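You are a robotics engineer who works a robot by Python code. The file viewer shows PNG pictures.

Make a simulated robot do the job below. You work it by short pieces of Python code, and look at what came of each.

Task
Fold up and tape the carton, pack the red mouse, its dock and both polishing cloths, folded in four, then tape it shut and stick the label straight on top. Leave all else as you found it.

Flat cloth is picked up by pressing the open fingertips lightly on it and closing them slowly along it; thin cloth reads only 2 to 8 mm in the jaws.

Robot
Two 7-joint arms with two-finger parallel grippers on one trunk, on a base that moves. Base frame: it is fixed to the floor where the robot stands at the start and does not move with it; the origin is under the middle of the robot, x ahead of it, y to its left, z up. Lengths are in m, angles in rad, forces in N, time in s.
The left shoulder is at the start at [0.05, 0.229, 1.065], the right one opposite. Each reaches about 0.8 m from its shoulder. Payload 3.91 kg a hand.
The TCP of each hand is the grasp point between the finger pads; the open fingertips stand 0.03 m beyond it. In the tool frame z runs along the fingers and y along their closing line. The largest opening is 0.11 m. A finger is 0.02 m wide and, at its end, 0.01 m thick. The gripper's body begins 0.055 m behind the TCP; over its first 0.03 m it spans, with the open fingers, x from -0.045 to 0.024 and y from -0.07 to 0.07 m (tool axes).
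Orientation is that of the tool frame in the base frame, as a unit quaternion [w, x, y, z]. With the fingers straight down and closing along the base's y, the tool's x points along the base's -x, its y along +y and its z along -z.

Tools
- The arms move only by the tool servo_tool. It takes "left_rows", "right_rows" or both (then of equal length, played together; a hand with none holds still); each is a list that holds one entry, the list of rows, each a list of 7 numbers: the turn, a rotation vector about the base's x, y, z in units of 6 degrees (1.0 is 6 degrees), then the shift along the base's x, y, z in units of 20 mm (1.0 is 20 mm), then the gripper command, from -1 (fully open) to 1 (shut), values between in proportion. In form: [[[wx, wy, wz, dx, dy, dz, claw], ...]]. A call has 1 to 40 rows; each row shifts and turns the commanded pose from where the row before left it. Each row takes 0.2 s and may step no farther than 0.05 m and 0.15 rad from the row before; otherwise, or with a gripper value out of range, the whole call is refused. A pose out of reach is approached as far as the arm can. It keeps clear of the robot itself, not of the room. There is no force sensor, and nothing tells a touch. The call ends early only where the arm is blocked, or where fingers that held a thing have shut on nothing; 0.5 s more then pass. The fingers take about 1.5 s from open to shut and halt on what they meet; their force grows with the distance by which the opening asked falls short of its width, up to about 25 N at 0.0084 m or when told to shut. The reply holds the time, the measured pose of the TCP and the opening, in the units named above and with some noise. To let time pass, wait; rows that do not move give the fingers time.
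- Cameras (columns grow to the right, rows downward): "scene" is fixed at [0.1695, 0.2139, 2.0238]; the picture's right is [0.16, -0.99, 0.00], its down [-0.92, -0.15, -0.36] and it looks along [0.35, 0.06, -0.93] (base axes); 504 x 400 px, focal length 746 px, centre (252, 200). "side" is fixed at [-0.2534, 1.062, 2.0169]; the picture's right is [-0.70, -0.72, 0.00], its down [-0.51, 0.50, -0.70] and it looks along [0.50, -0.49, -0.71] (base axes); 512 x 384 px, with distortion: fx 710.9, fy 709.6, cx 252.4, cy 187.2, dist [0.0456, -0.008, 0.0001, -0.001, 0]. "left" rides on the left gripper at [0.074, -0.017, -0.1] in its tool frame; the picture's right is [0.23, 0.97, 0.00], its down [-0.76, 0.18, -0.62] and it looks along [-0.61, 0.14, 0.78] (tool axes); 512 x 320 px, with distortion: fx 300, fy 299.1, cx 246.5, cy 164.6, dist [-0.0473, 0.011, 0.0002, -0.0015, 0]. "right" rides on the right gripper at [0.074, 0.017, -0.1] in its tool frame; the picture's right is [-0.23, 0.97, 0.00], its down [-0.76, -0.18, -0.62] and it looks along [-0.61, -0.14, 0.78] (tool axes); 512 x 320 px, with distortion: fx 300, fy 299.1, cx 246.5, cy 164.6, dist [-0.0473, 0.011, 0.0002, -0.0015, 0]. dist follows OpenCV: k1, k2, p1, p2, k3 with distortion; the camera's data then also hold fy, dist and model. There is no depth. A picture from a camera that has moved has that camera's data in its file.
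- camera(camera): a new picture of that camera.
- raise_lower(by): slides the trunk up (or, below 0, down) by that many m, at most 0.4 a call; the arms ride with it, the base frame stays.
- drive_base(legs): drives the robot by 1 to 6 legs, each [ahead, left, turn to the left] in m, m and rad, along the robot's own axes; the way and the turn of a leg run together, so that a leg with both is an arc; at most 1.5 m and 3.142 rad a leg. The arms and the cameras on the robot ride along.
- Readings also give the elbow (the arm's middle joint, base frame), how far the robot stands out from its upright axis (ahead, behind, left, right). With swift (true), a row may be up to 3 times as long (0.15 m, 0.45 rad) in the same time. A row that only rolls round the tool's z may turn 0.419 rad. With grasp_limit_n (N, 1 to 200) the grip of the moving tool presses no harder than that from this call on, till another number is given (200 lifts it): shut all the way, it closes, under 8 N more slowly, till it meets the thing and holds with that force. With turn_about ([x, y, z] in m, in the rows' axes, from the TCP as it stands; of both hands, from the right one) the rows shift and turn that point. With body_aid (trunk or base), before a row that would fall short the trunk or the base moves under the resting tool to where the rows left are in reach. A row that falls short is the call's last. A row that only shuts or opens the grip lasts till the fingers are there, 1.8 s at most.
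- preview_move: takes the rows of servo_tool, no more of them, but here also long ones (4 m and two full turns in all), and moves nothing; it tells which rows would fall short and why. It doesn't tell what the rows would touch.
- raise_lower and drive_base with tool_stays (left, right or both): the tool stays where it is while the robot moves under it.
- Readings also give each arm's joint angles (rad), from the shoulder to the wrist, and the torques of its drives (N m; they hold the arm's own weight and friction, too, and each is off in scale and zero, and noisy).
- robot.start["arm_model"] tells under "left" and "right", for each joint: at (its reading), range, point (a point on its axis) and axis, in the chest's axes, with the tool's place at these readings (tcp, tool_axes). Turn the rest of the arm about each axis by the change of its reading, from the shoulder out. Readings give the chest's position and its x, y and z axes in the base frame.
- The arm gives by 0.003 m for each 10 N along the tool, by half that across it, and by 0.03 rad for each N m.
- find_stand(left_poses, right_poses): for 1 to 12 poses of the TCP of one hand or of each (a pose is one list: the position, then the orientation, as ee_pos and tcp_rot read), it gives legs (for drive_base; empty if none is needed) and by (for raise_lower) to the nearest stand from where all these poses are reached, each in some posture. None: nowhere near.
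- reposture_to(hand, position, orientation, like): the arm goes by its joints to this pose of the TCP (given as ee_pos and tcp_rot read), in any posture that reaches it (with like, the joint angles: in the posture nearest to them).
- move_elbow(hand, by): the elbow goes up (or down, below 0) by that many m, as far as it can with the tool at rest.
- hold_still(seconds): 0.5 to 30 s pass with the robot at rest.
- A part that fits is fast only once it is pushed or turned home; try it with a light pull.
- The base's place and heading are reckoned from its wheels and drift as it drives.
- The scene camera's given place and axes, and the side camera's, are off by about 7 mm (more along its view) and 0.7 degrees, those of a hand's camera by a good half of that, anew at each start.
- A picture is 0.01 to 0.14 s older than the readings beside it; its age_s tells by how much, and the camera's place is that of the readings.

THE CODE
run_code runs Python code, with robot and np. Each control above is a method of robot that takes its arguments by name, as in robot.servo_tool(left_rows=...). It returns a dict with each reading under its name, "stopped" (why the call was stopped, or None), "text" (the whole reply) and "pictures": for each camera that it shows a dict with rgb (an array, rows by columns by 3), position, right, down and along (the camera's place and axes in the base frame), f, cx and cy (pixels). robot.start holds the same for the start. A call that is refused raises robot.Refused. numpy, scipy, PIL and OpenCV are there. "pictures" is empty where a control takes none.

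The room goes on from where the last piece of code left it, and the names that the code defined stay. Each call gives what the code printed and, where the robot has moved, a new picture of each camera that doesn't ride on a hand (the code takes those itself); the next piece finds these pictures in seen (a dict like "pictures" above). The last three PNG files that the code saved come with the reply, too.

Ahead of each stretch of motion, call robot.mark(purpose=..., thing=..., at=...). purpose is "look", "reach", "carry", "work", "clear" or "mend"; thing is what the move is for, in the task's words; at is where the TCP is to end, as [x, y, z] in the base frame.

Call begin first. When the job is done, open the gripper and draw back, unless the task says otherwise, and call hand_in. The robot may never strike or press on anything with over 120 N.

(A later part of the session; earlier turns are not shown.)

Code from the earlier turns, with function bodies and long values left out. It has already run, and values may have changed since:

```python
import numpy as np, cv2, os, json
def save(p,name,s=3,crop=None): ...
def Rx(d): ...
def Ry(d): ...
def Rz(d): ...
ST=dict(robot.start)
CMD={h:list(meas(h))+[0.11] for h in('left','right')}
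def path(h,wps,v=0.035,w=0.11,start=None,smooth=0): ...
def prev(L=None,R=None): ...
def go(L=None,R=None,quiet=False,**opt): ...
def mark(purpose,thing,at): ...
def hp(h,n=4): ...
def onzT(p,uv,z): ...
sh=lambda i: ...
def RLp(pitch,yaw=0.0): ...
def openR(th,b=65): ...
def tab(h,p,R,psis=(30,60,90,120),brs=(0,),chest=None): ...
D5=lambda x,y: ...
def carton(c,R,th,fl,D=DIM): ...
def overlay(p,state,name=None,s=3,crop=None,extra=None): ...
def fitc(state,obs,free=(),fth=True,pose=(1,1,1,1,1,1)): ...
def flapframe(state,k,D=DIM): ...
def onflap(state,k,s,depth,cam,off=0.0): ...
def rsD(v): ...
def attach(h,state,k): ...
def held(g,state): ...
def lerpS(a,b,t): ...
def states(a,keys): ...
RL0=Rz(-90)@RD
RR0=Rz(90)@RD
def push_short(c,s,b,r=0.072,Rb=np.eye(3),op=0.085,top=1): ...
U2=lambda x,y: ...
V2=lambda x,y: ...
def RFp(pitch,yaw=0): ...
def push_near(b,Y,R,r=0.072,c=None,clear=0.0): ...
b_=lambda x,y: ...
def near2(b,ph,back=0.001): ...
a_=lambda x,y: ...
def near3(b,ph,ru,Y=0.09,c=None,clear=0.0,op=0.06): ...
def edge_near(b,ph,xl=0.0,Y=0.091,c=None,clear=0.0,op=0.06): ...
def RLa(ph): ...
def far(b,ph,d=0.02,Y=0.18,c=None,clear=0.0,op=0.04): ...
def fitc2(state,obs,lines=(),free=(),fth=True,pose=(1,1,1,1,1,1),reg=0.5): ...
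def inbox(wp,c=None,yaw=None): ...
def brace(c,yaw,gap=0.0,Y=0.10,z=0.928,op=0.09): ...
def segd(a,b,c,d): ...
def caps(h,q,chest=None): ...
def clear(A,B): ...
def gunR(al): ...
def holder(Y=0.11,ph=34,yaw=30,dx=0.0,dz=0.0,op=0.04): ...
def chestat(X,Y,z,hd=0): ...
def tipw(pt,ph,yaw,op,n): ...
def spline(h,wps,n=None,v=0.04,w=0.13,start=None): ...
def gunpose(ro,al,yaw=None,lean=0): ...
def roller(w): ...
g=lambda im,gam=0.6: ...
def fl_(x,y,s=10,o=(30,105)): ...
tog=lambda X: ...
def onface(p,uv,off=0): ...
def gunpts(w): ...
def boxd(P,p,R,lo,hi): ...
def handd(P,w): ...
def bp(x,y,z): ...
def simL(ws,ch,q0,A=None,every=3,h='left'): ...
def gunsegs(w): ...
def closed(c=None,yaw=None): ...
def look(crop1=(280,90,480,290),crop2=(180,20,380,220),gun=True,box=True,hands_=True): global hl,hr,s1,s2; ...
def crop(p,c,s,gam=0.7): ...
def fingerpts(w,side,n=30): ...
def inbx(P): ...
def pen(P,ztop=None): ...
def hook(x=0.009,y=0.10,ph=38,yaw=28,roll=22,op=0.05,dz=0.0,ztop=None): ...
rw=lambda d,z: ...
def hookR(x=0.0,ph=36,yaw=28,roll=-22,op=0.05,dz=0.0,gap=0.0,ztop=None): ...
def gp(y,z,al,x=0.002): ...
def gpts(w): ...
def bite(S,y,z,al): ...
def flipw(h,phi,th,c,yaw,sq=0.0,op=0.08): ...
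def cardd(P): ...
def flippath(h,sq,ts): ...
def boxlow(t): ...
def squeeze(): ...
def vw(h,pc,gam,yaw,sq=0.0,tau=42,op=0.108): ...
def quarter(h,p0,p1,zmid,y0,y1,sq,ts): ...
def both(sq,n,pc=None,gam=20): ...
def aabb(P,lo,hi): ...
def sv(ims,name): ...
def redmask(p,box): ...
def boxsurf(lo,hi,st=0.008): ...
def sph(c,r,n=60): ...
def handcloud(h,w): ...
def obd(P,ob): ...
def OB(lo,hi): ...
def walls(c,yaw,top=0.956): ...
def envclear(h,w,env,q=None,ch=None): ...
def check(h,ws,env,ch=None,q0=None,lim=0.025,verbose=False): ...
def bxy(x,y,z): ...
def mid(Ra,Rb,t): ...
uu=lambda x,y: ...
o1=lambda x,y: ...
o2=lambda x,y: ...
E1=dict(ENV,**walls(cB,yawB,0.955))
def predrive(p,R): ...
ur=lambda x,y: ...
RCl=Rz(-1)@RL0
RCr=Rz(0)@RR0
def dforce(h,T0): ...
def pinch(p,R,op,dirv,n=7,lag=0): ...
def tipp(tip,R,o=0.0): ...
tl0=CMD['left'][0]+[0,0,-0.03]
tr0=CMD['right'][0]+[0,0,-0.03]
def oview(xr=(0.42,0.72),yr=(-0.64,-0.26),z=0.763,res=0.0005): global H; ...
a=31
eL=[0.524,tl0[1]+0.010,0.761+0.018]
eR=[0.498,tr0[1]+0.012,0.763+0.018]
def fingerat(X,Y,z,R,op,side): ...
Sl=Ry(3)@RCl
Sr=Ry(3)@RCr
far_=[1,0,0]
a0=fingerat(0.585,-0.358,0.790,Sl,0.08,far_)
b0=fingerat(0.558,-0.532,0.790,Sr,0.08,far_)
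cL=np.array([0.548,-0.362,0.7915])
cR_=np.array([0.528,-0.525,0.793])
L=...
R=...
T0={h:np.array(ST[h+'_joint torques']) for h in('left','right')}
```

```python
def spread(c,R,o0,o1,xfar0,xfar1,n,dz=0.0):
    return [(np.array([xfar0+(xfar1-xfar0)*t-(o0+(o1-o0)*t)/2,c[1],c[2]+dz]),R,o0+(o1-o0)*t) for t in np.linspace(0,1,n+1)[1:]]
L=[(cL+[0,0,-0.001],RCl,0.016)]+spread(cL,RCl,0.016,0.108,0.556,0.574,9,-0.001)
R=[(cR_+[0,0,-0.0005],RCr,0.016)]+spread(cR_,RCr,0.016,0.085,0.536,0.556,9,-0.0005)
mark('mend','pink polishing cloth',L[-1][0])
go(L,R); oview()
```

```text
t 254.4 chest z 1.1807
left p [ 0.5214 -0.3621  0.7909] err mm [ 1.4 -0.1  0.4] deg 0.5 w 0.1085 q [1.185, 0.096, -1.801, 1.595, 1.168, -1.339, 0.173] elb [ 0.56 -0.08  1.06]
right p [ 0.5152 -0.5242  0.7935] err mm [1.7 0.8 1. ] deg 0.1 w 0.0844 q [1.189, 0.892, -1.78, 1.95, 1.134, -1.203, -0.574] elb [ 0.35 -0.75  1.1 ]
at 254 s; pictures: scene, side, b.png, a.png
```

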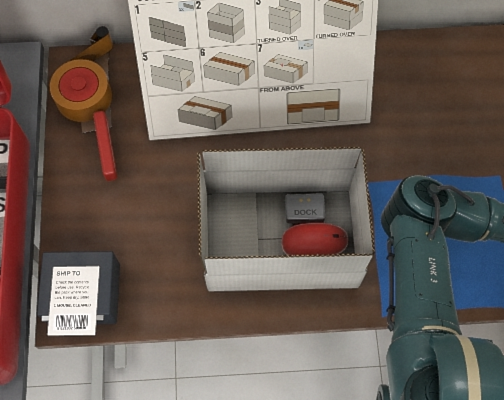

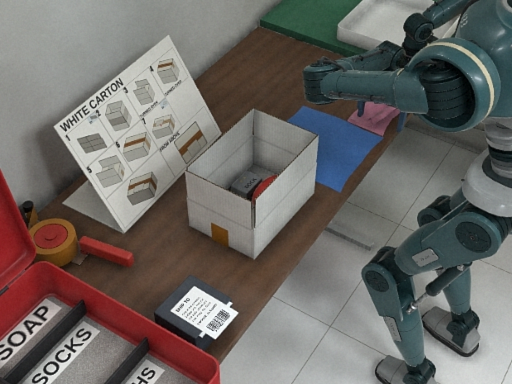

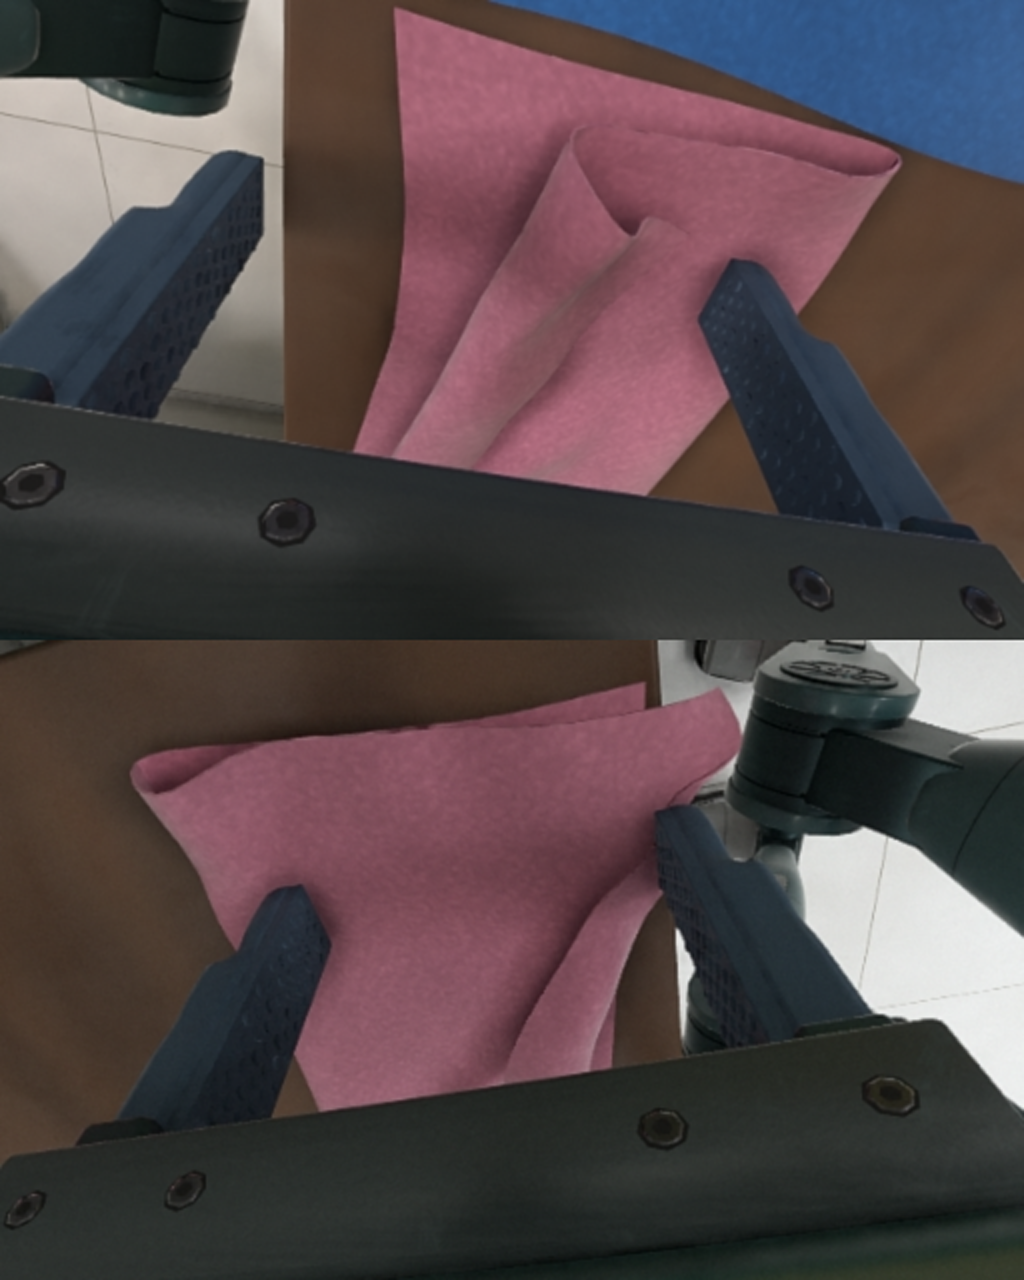

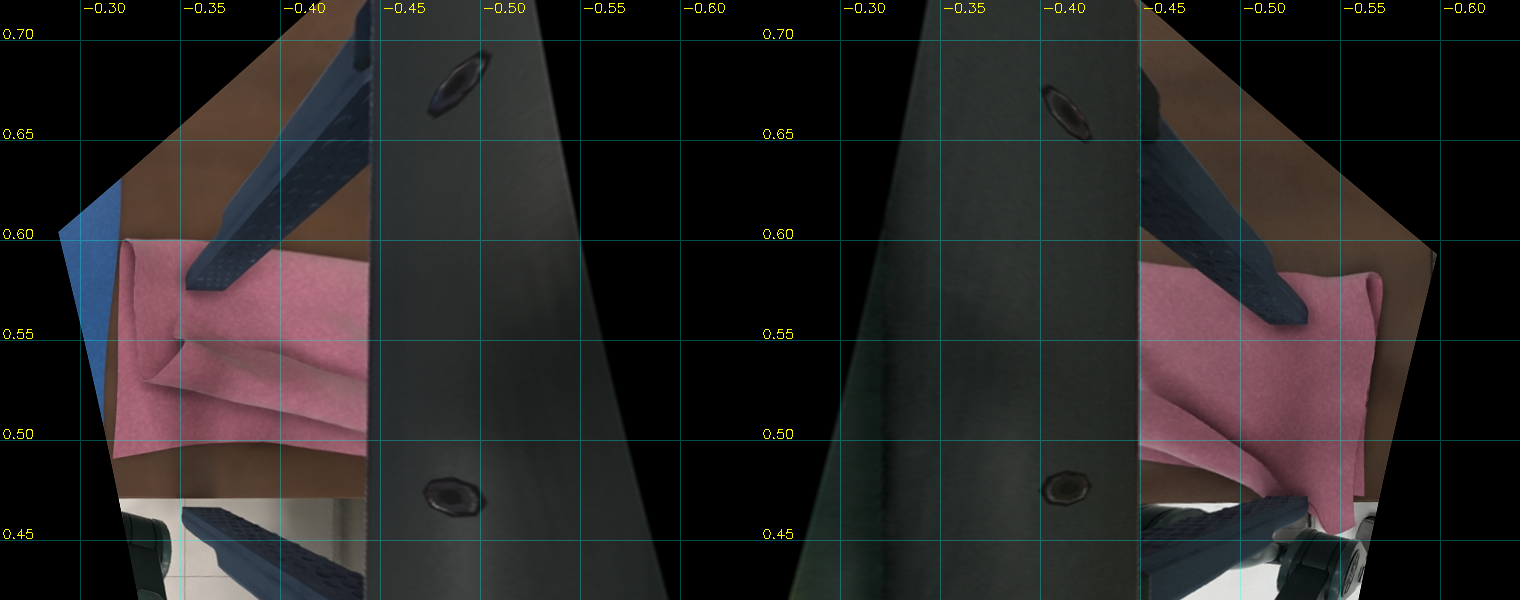

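```python
hl=hp('left',8); save(hl,'a.png',6,(190,40,400,240))
for u in[(690,232),(650,218),(632,235),(580,128),(560,375),(480,465)]: print(u,np.round(onzT(hl,uu(*u),0.764),4),np.round(onzT(hl,uu(*u),0.78),4))
Pr=Rx(22)@RR0; Pl=Rx(-8)@Ry(3)@RL0
pin=tipp([0.578,-0.425,0.767],Pr,0.0)
a=fingerat(0.546,-0.362,0.7625,Pl,0.07,far_); b=fingerat(0.462,-0.355,0.7625,Pl,0.07,far_)
qr=check('right',path('right',[pin]),E1)[-1]; QL=check('left',path('left',[a,b]),E1,lim=0.04)
print([clear(caps('left',q),caps('right',qr)) for q in QL])
prev(path('left',[a+(5,),b+(3,)]),path('right',[pin+(5,)]))
```

```text
(690, 232) [ 0.5623 -0.348   0.764 ] [ 0.5548 -0.3406  0.78  ]
(650, 218) [ 0.5521 -0.3466  0.764 ] [ 0.5459 -0.3394  0.78  ]
(632, 235) [ 0.5496 -0.3516  0.764 ] [ 0.5437 -0.3438  0.78  ]
(580, 128) [ 0.5307 -0.3304  0.764 ] [ 0.5273 -0.3254  0.78  ]
(560, 375) [ 0.5455 -0.397   0.764 ] [ 0.5402 -0.3832  0.78  ]
(480, 465) [ 0.5317 -0.4393  0.764 ] [ 0.5282 -0.4198  0.78  ]
right 4 rows; margin 0.62 err 0.0000 end q [ 1.12  0.72 -1.64  1.69  1.47 -0.97 -0.83] elb [ 0.38 -0.71  1.07] {'table': (0.0023, 'fing', 0)}
left 5 rows; margin 0.56 err 0.0000 end q [ 1.1   0.17 -1.83  1.91  1.   -1.28  0.43] elb [ 0.55 -0.05  1.03] {'table': (0.0002, 'fing', 0), 'near': (0.0284, 'upper', 4), 'rgt': (0.0274, 'upper', 4)}
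[(np.float64(0.028), 'body', 'motor'), (np.float64(0.037), 'body', 'motor'), (np.float64(0.046), 'body', 'motor'), (np.float64(0.061), 'body', 'body'), (np.float64(0.07), 'body', 'body')]
every row is in reach
at 254 s; pictures: scene, side, a.png
```

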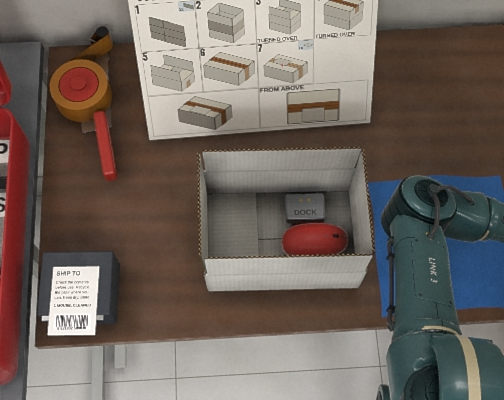

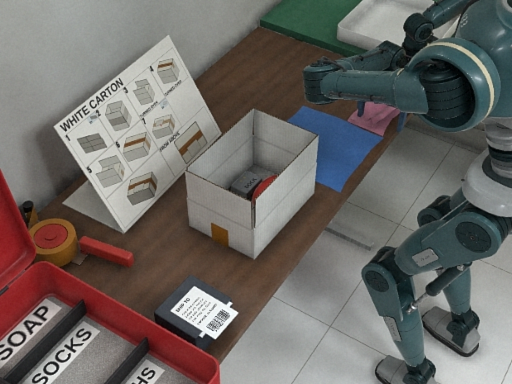

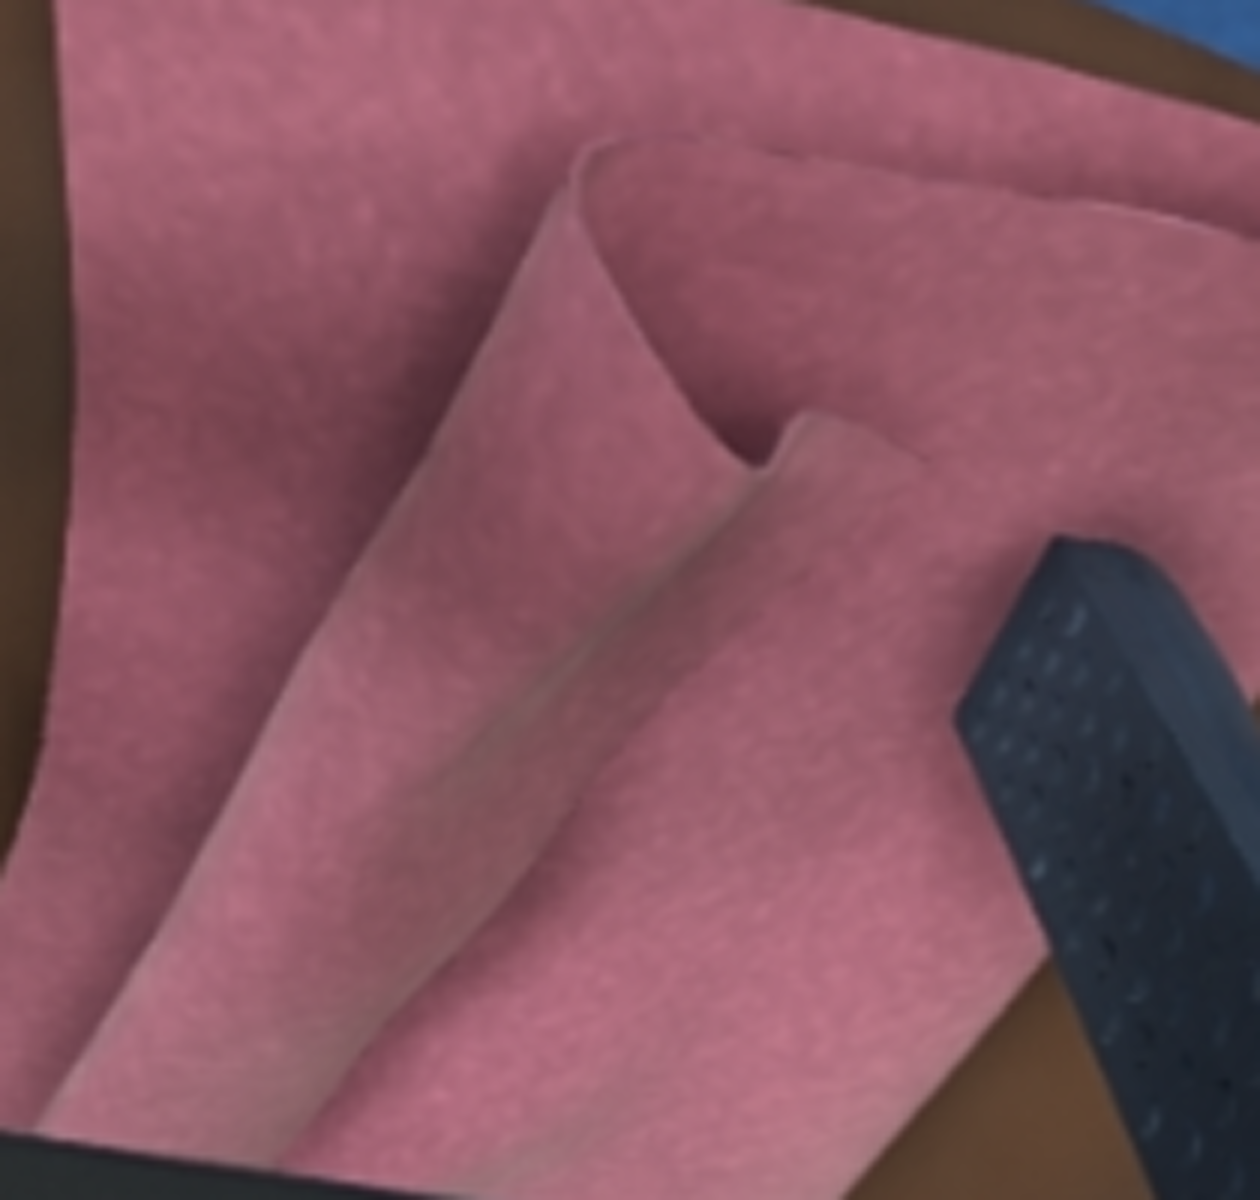

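```python
Pl=Rx(-3)@Ry(3)@RL0; Pr=Rx(20)@RR0
def lowest(h,w): return handcloud(h,w)['fing'][:,2].min()
def atlow(h,w,z): return (w[0]+[0,0,z-lowest(h,w)],w[1],w[2])
pin=lambda z:atlow('right',tipp([0.574,-0.434,0.77],Pr,0.0),z)
fa=lambda X,Y,z:atlow('left',fingerat(X,Y,0.77,Pl,0.07,far_),z)
L=path('left',[(CMD['left'][0]+[0,0,0.015],None,None,1),(CMD['left'][0]+[0,0,0.03],Pl,0.1,1),fa(0.546,-0.362,0.792)+(3,),fa(0.546,-0.362,0.775)+(2,),fa(0.546,-0.362,0.766)+(2,)])
R=path('right',[(CMD['right'][0]+[0,0,0.015],None,None,1),(CMD['right'][0]+[0.015,0.015,0.032],mid(RCr,Pr,0.25),0.07,1),pin(0.788)+(4,),pin(0.774)+(1,),pin(0.767)+(2,)])
QL=check('left',L,E1,lim=0.03); QR=check('right',R,E1); print(min(clear(caps('left',a),caps('right',b)) for a,b in zip(QL,QR)))
mark('mend','pink polishing cloth',L[-1][0])
go(L,R); T0={h:np.array(ST[h+'_joint torques']) for h in('left','right')}
go([fa(0.546,-0.362,0.7585)],[pin(0.760)])
for h in T0: print(h,dforce(h,T0[h]))
oview()
```

```text
left 9 rows; margin 0.51 err 0.0001 end q [ 1.17  0.15 -1.77  1.65  1.19 -1.3   0.17] elb [ 0.56 -0.06  1.06] {'table': (0.006, 'fing', 8)}
right 9 rows; margin 0.53 err 0.0000 end q [ 1.13  0.74 -1.65  1.72  1.44 -1.   -0.8 ] elb [ 0.38 -0.72  1.08] {'table': (0.007, 'fing', 8)}
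(np.float64(0.032), 'body', 'motor')
t 256.5 chest z 1.1812
left p [ 0.5131 -0.3609  0.7984] err mm [ 0.5 -0.6 -0.4] deg 0.4 w 0.0697 q [1.183, 0.14, -1.778, 1.642, 1.204, -1.299, 0.169] elb [ 0.56 -0.06  1.06]
right p [ 0.5743 -0.4435  0.7976] err mm [ 0.3  0.7 -1. ] deg 0.1 w 0.0 q [1.127, 0.733, -1.648, 1.714, 1.435, -1.0, -0.796] elb [ 0.38 -0.72  1.08]
t 257.2 chest z 1.1813
left p [ 0.5133 -0.3606  0.7933] err mm [ 0.7 -0.3  2. ] deg 0.5 w 0.0695 q [1.175, 0.138, -1.785, 1.632, 1.19, -1.29, 0.168] elb [ 0.56 -0.06  1.06]
right p [ 0.5749 -0.4433  0.7949] err mm [0.9 1.  3.3] deg 0.3 w 0.0 q [1.121, 0.73, -1.648, 1.703, 1.431, -0.993, -0.801] elb [ 0.38 -0.72  1.07]
left (array([-0.3, -0.6, -4.5]), array([-1.21, -0.35, -1.27, -0.7 ,  0.09,  0.03,  0.03]))
right (array([ 0.8, -0.4, -7.9]), array([-2.23,  0.91, -2.63, -1.45, -0.42, -0.26,  0.  ]))
at 257 s; pictures: scene, side, b.png, a.png
```

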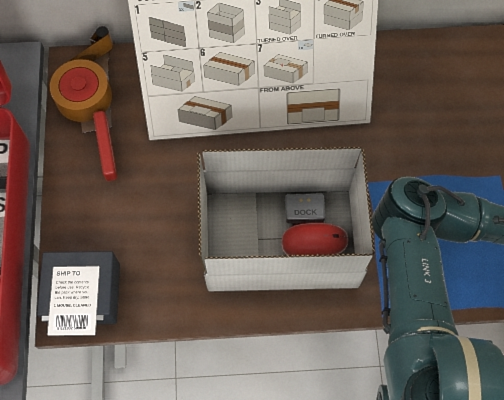

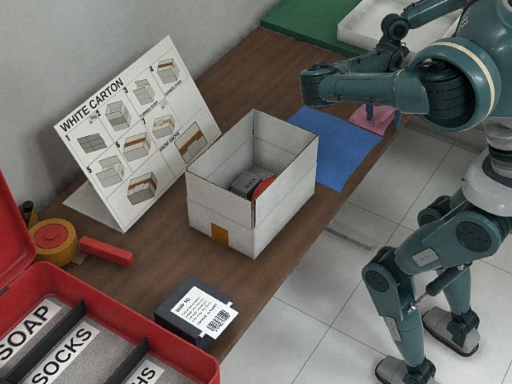

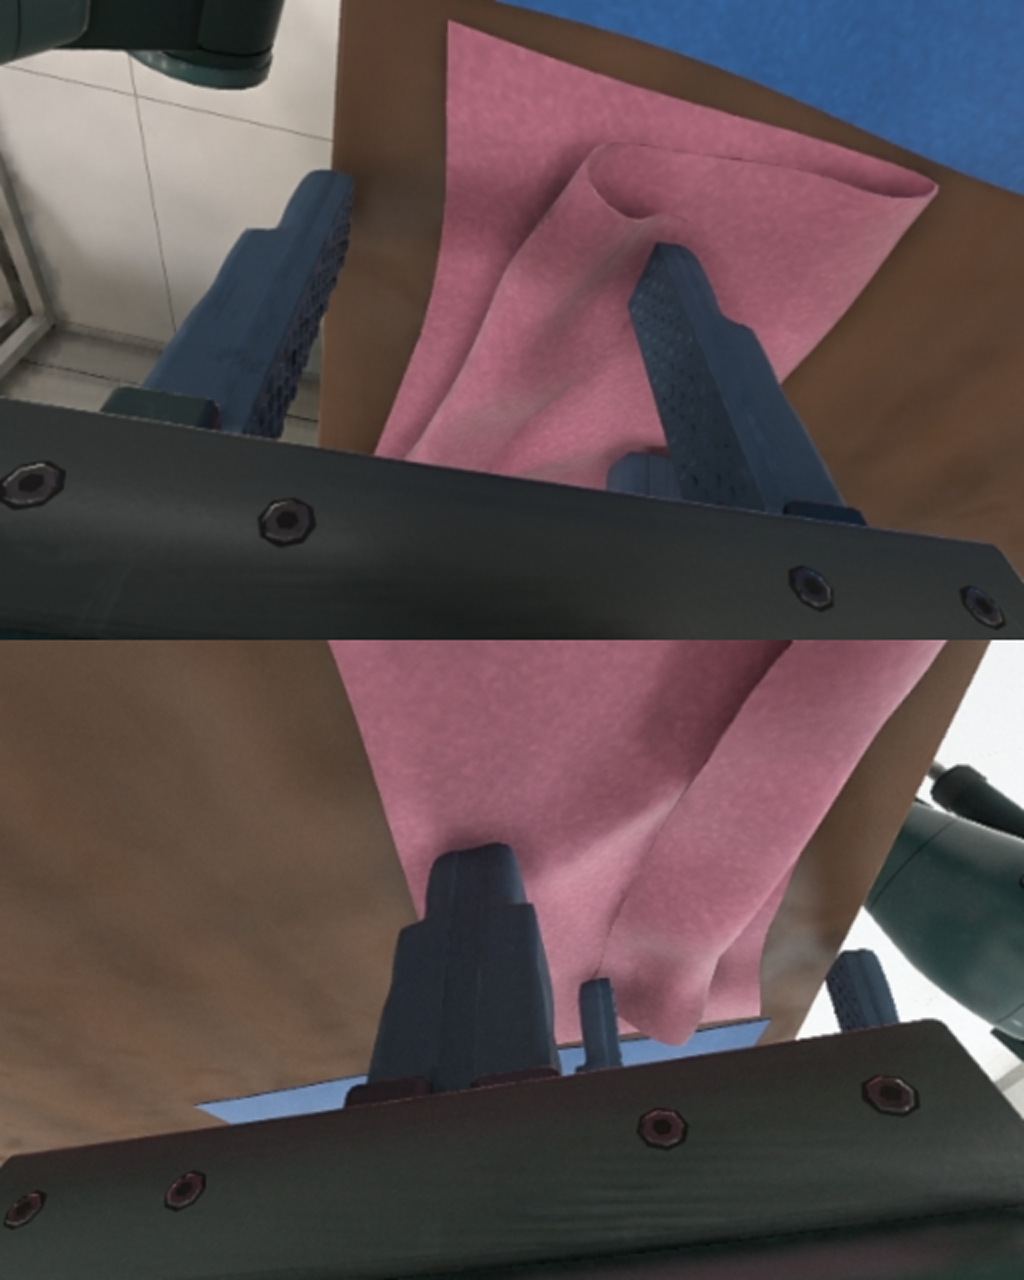

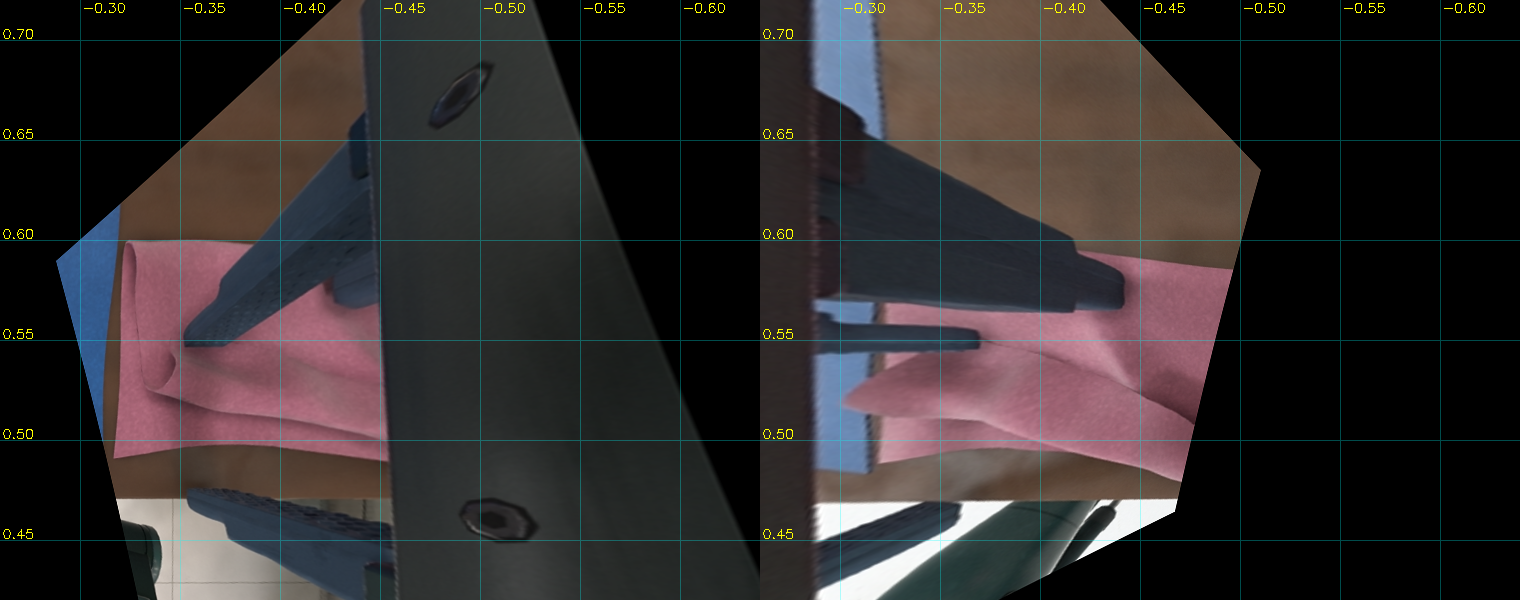

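```python
L=path('left',[fa(0.472,-0.348,0.7588)+(8,)])
check('left',L,E1,lim=0.03)
mark('mend','pink polishing cloth',L[-1][0])
go(L,None); oview()
```

```text
left 8 rows; margin 0.54 err 0.0002 end q [ 1.13  0.14 -1.84  1.84  1.08 -1.33  0.4 ] elb [ 0.55 -0.06  1.04] {'table': (-0.0015, 'fing', 0)}
t 259.2 chest z 1.1801
left p [ 0.4409 -0.3477  0.7933] err mm [ 2.3 -1.3  1.7] deg 0.6 w 0.07 q [1.138, 0.136, -1.845, 1.848, 1.079, -1.328, 0.407] elb [ 0.55 -0.06  1.04]
at 259 s; pictures: scene, side, b.png, a.png
```

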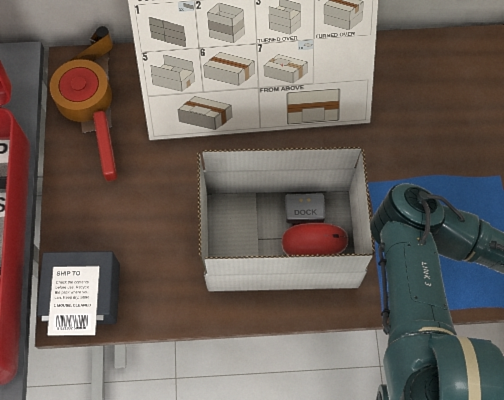

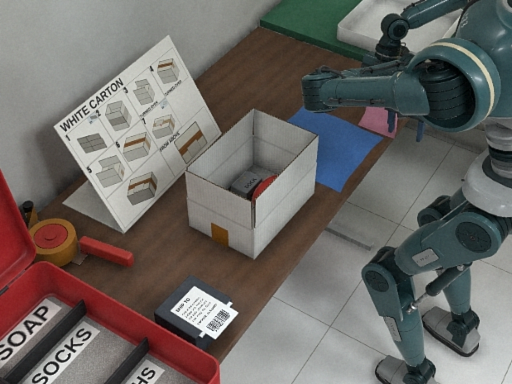

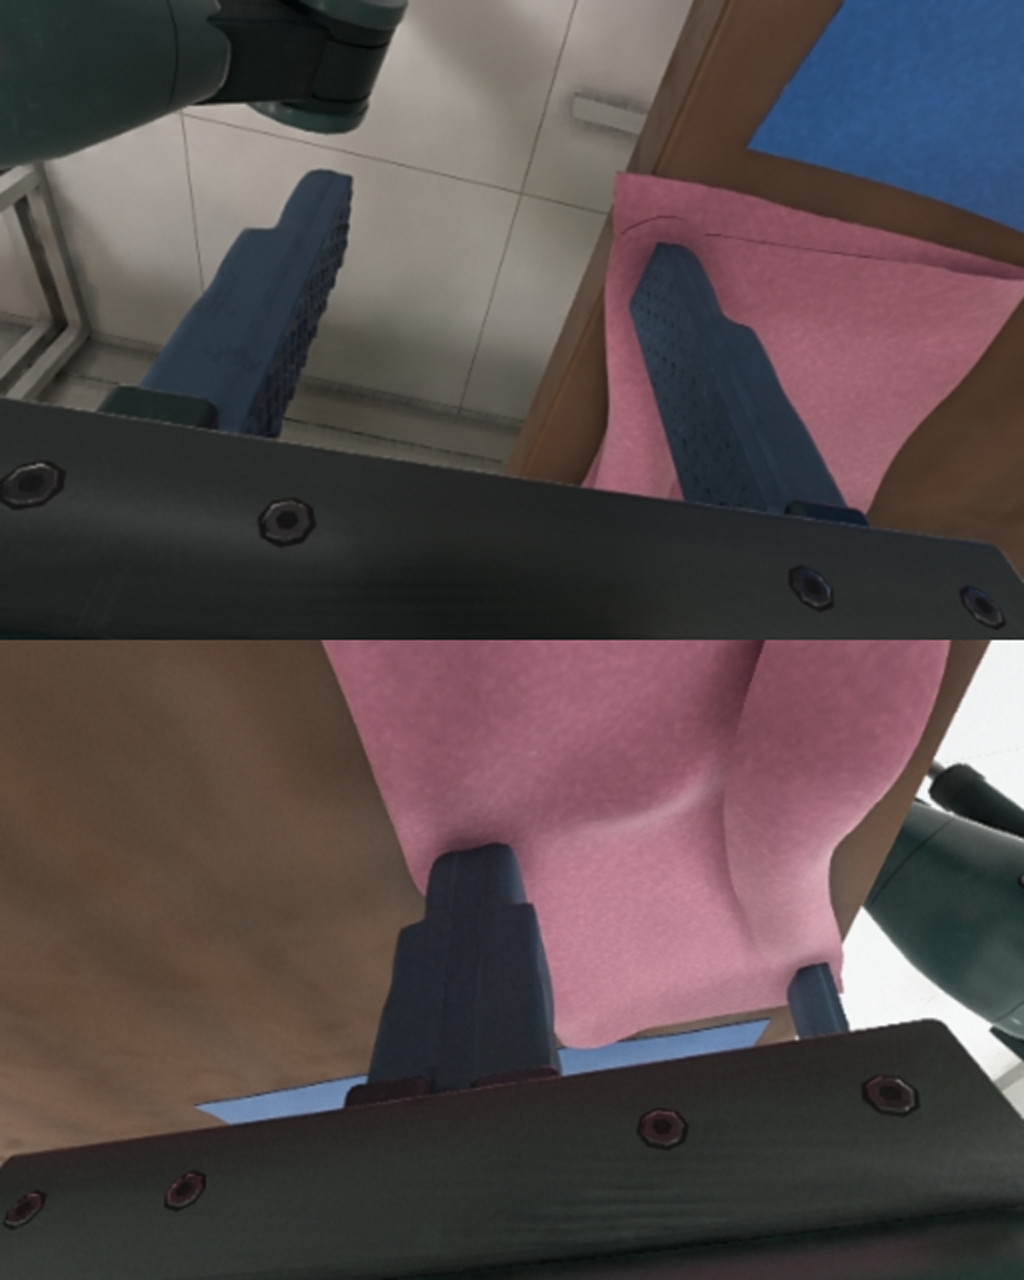

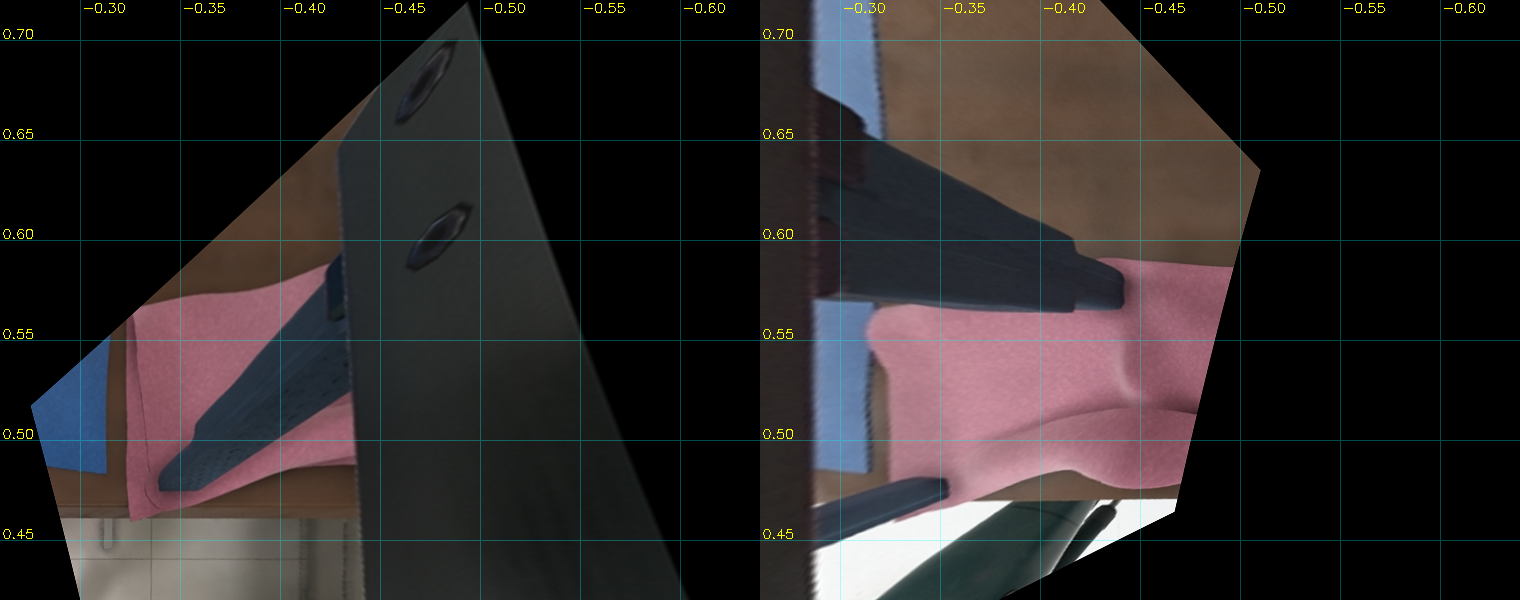

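```python
L=path('left',[(CMD['left'][0]+[-0.003,0,0.015],None,None,1),([0.50,-0.335,0.875],RL0,0.06,3)])
R=path('right',[(CMD['right'][0]+[0,0,0.015],None,None,1),([0.53,-0.535,0.89],RR0,0.05,3)])
check('left',L,E1,lim=0.03)
mark('clear','pink polishing cloth',L[-1][0])
go(L,R); oview()
```

```text
left 4 rows; margin 0.54 err 0.0000 end q [ 1.32  0.2  -1.71  1.88  1.28 -1.47  0.31] elb [ 0.57 -0.05  1.1 ] {'table': (0.0138, 'fing', 0)}
t 260.6 chest z 1.1794
left p [ 0.5008 -0.336   0.8749] err mm [ 0.8 -1.  -0.1] deg 0.4 w 0.0596 q [1.314, 0.197, -1.703, 1.876, 1.279, -1.482, 0.307] elb [ 0.57 -0.05  1.1 ]
right p [ 0.53   -0.535   0.8891] err mm [ 0.  -0.  -0.9] deg 0.3 w 0.0502 q [1.381, 0.969, -1.689, 2.051, 1.346, -1.375, -0.628] elb [ 0.34 -0.76  1.14]
at 261 s; pictures: scene, side, b.png, a.png
```

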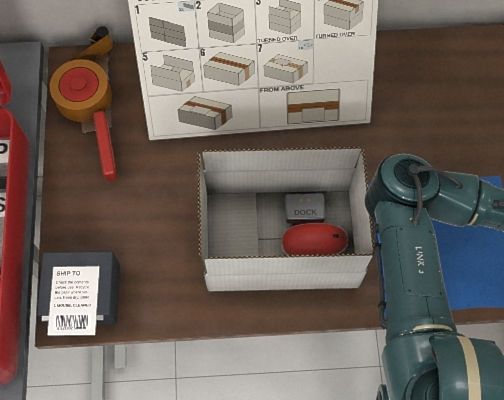

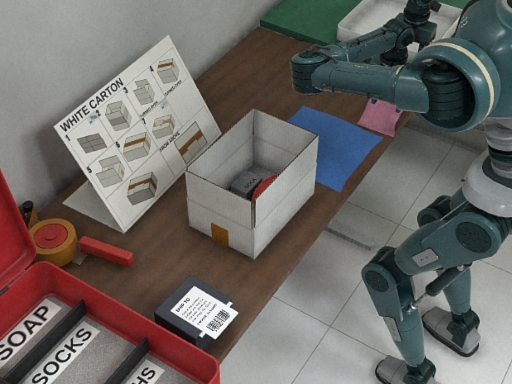

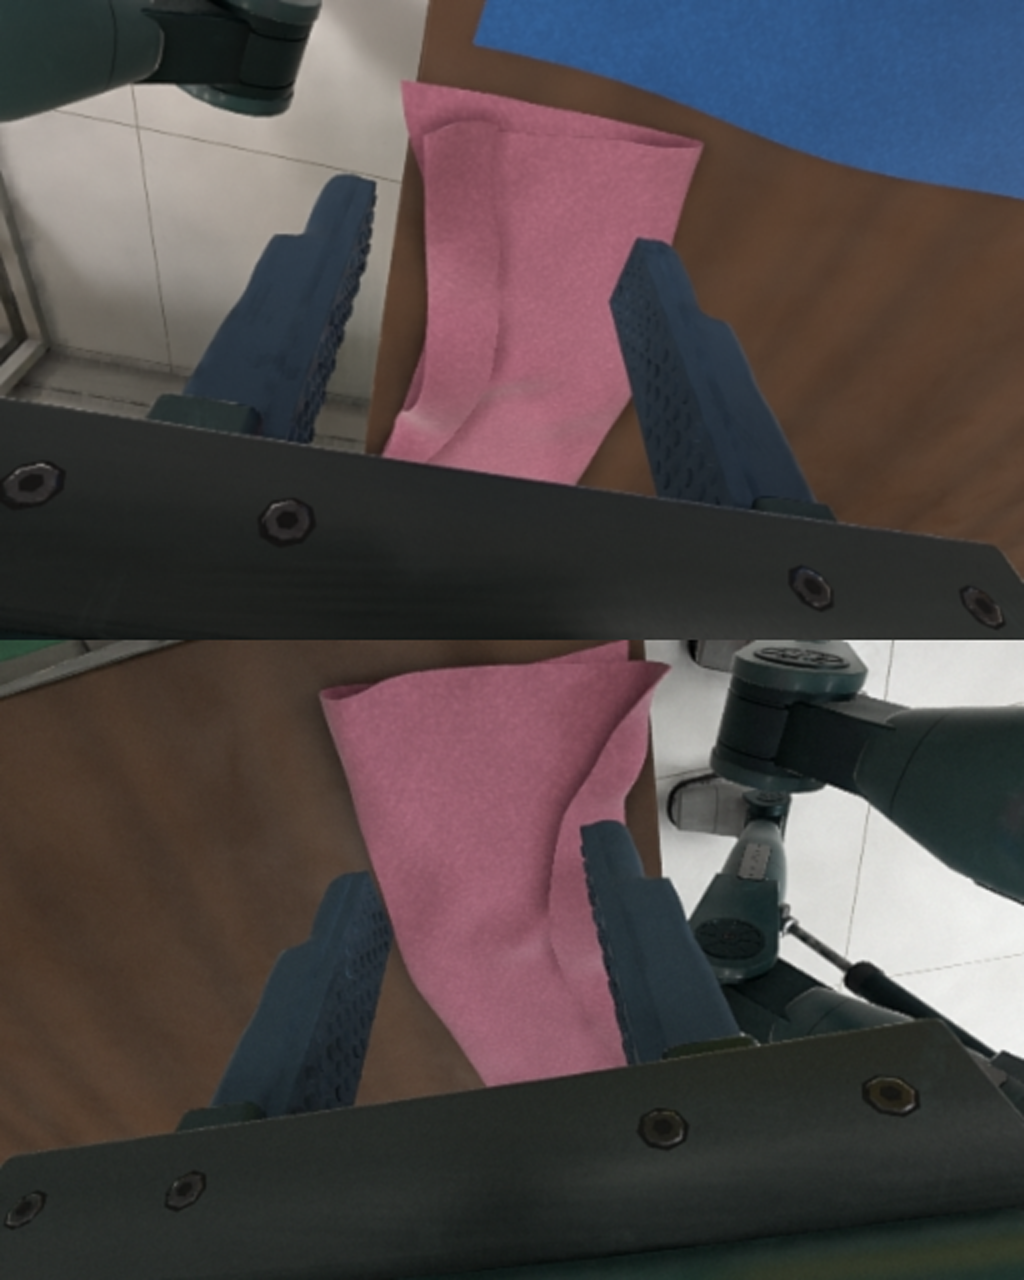

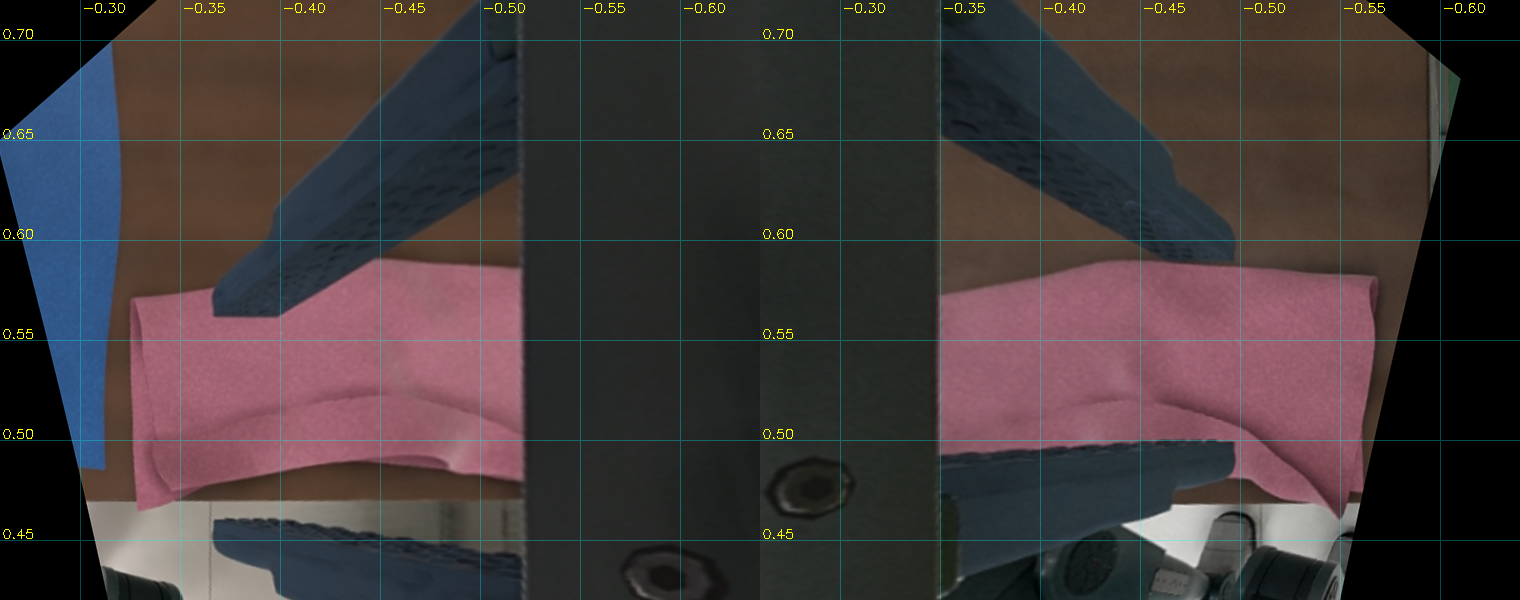

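```python
near_=[-1,0,0]
Nl=Rz(7)@Ry(-2)@RL0; Nr=Rz(-2)@Ry(-2)@RR0
print(Nl[:,1],Nr[:,1])
nl=lambda X,z,op=0.075:atlow('left',fingerat(X,-0.364,0.77,Nl,op,near_),z)
nr=lambda X,z,op=0.075:atlow('right',fingerat(X,-0.530,0.77,Nr,op,near_),z)
L=path('left',[nl(0.546,0.785)+(3,),nl(0.546,0.768)+(1,),nl(0.546,0.7635)+(1,),nl(0.583,0.7635)+(5,)])
R=path('right',[nr(0.556,0.787)+(3,),nr(0.556,0.770)+(1,),nr(0.556,0.7665)+(1,),nr(0.593,0.7665)+(5,)])
check('left',L,E1,lim=0.03)
mark('mend','pink polishing cloth',L[-1][0])
go(L,R); oview()
```

```text
[0.9919 0.1218 0.0349] [-0.9988  0.0349 -0.0349]
left 10 rows; margin 0.50 err 0.0001 end q [ 1.22  0.1  -1.73  1.32  1.24 -1.3   0.02] elb [ 0.56 -0.08  1.07] {'table': (0.0035, 'fing', 9)}
t 263.0 chest z 1.1801
left p [ 0.6198 -0.3604  0.7946] err mm [ 0.7 -0.9 -0.5] deg 0.6 w 0.0747 q [1.218, 0.091, -1.731, 1.306, 1.239, -1.307, 0.009] elb [ 0.56 -0.08  1.07]
right p [ 0.6302 -0.5302  0.7976] err mm [ 0.7  1.1 -0.5] deg 0.3 w 0.0752 q [1.23, 0.675, -1.695, 1.52, 1.283, -1.203, -0.794] elb [ 0.4  -0.71  1.09]
at 263 s; pictures: scene, side, b.png, a.png
```

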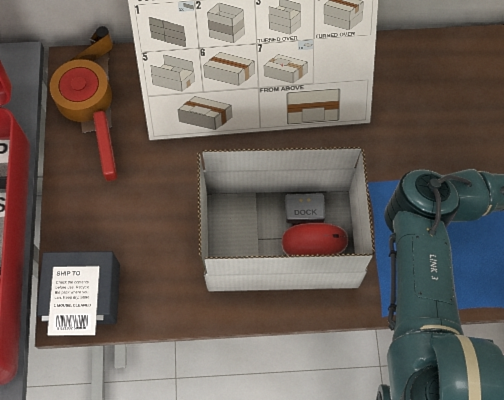

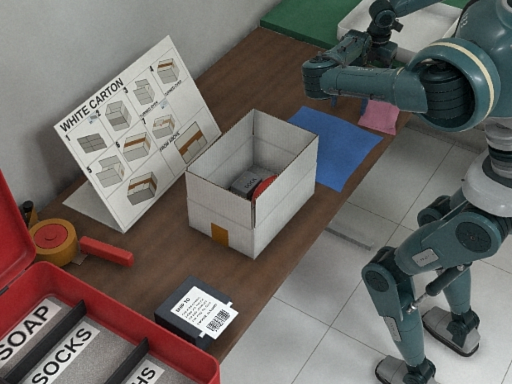

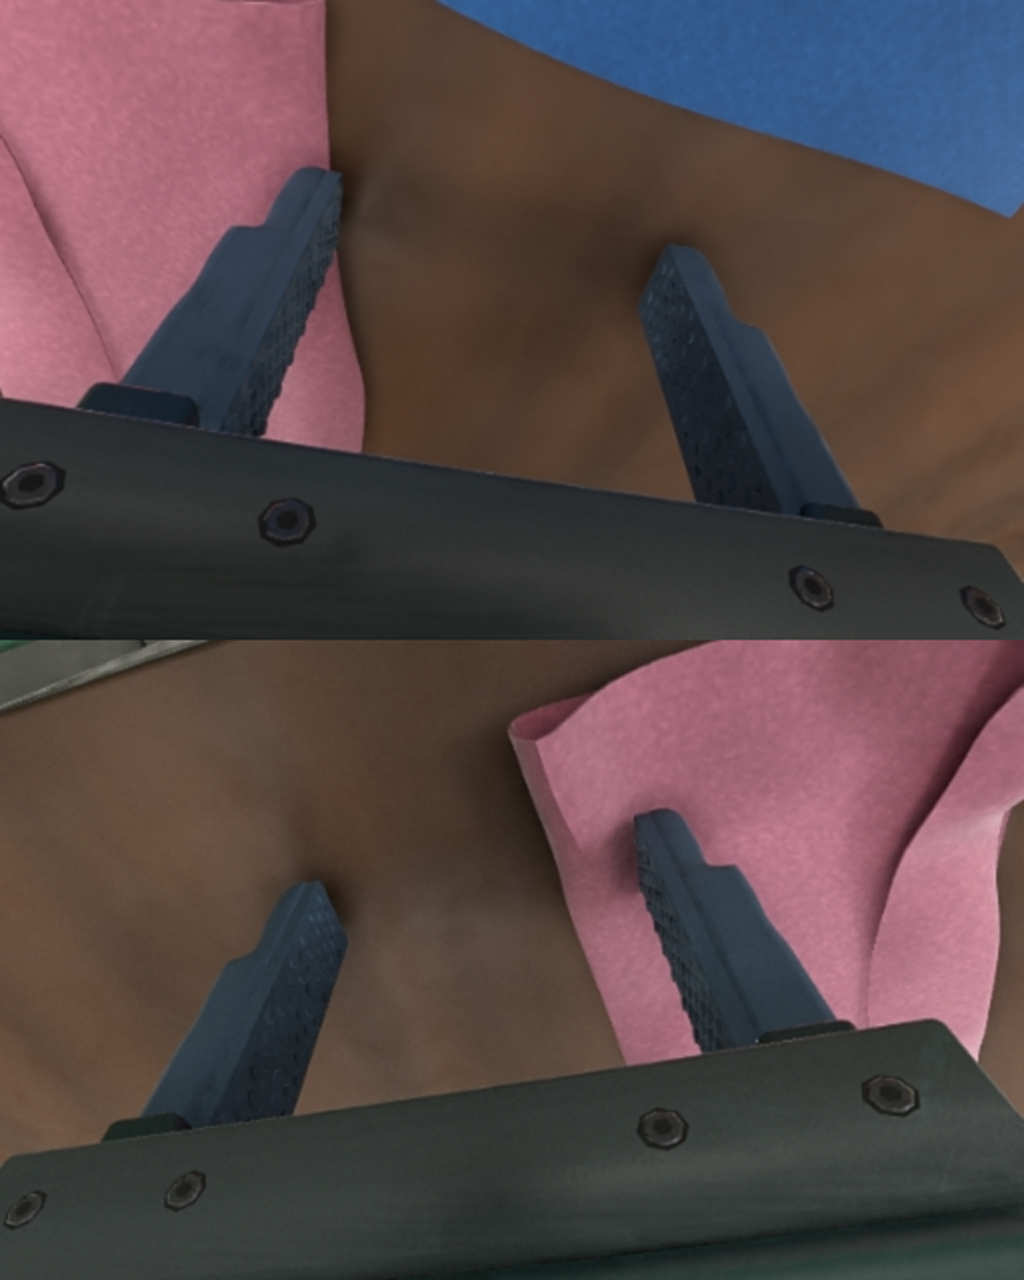

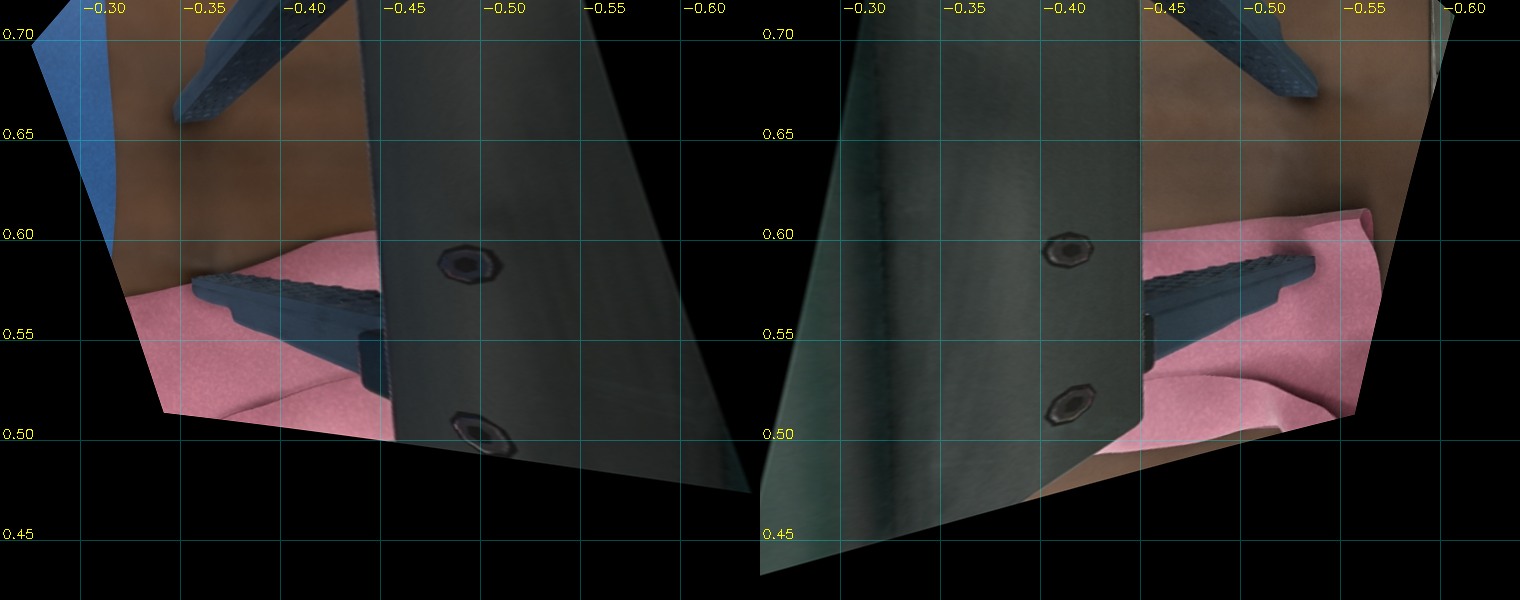

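```python
L=path('left',[(CMD['left'][0]+[-0.003,0,0.018],None,None,1),([0.515,-0.385,0.865],RL0,0.06,3)])
R=path('right',[(CMD['right'][0]+[-0.003,0,0.018],None,None,1),([0.52,-0.525,0.865],RR0,0.06,3)])
check('left',L,E1,lim=0.03)
mark('mend','pink polishing cloth',L[-1][0])
go(L,R); oview()
```

```text
left 4 rows; margin 0.45 err 0.0000 end q [ 1.29  0.05 -1.69  1.66  1.28 -1.46  0.24] elb [ 0.57 -0.09  1.09] {'table': (0.0215, 'fing', 0)}
t 264.4 chest z 1.1802
left p [ 0.5157 -0.3855  0.8648] err mm [ 0.7 -0.5 -0.2] deg 0.5 w 0.0599 q [1.3, 0.049, -1.7, 1.655, 1.293, -1.457, 0.23] elb [ 0.57 -0.09  1.1 ]
right p [ 0.5205 -0.5248  0.864 ] err mm [ 0.5  0.2 -1. ] deg 0.3 w 0.0605 q [1.318, 0.946, -1.712, 2.063, 1.267, -1.337, -0.578] elb [ 0.34 -0.76  1.13]
at 264 s; pictures: scene, side, b.png, a.png
```

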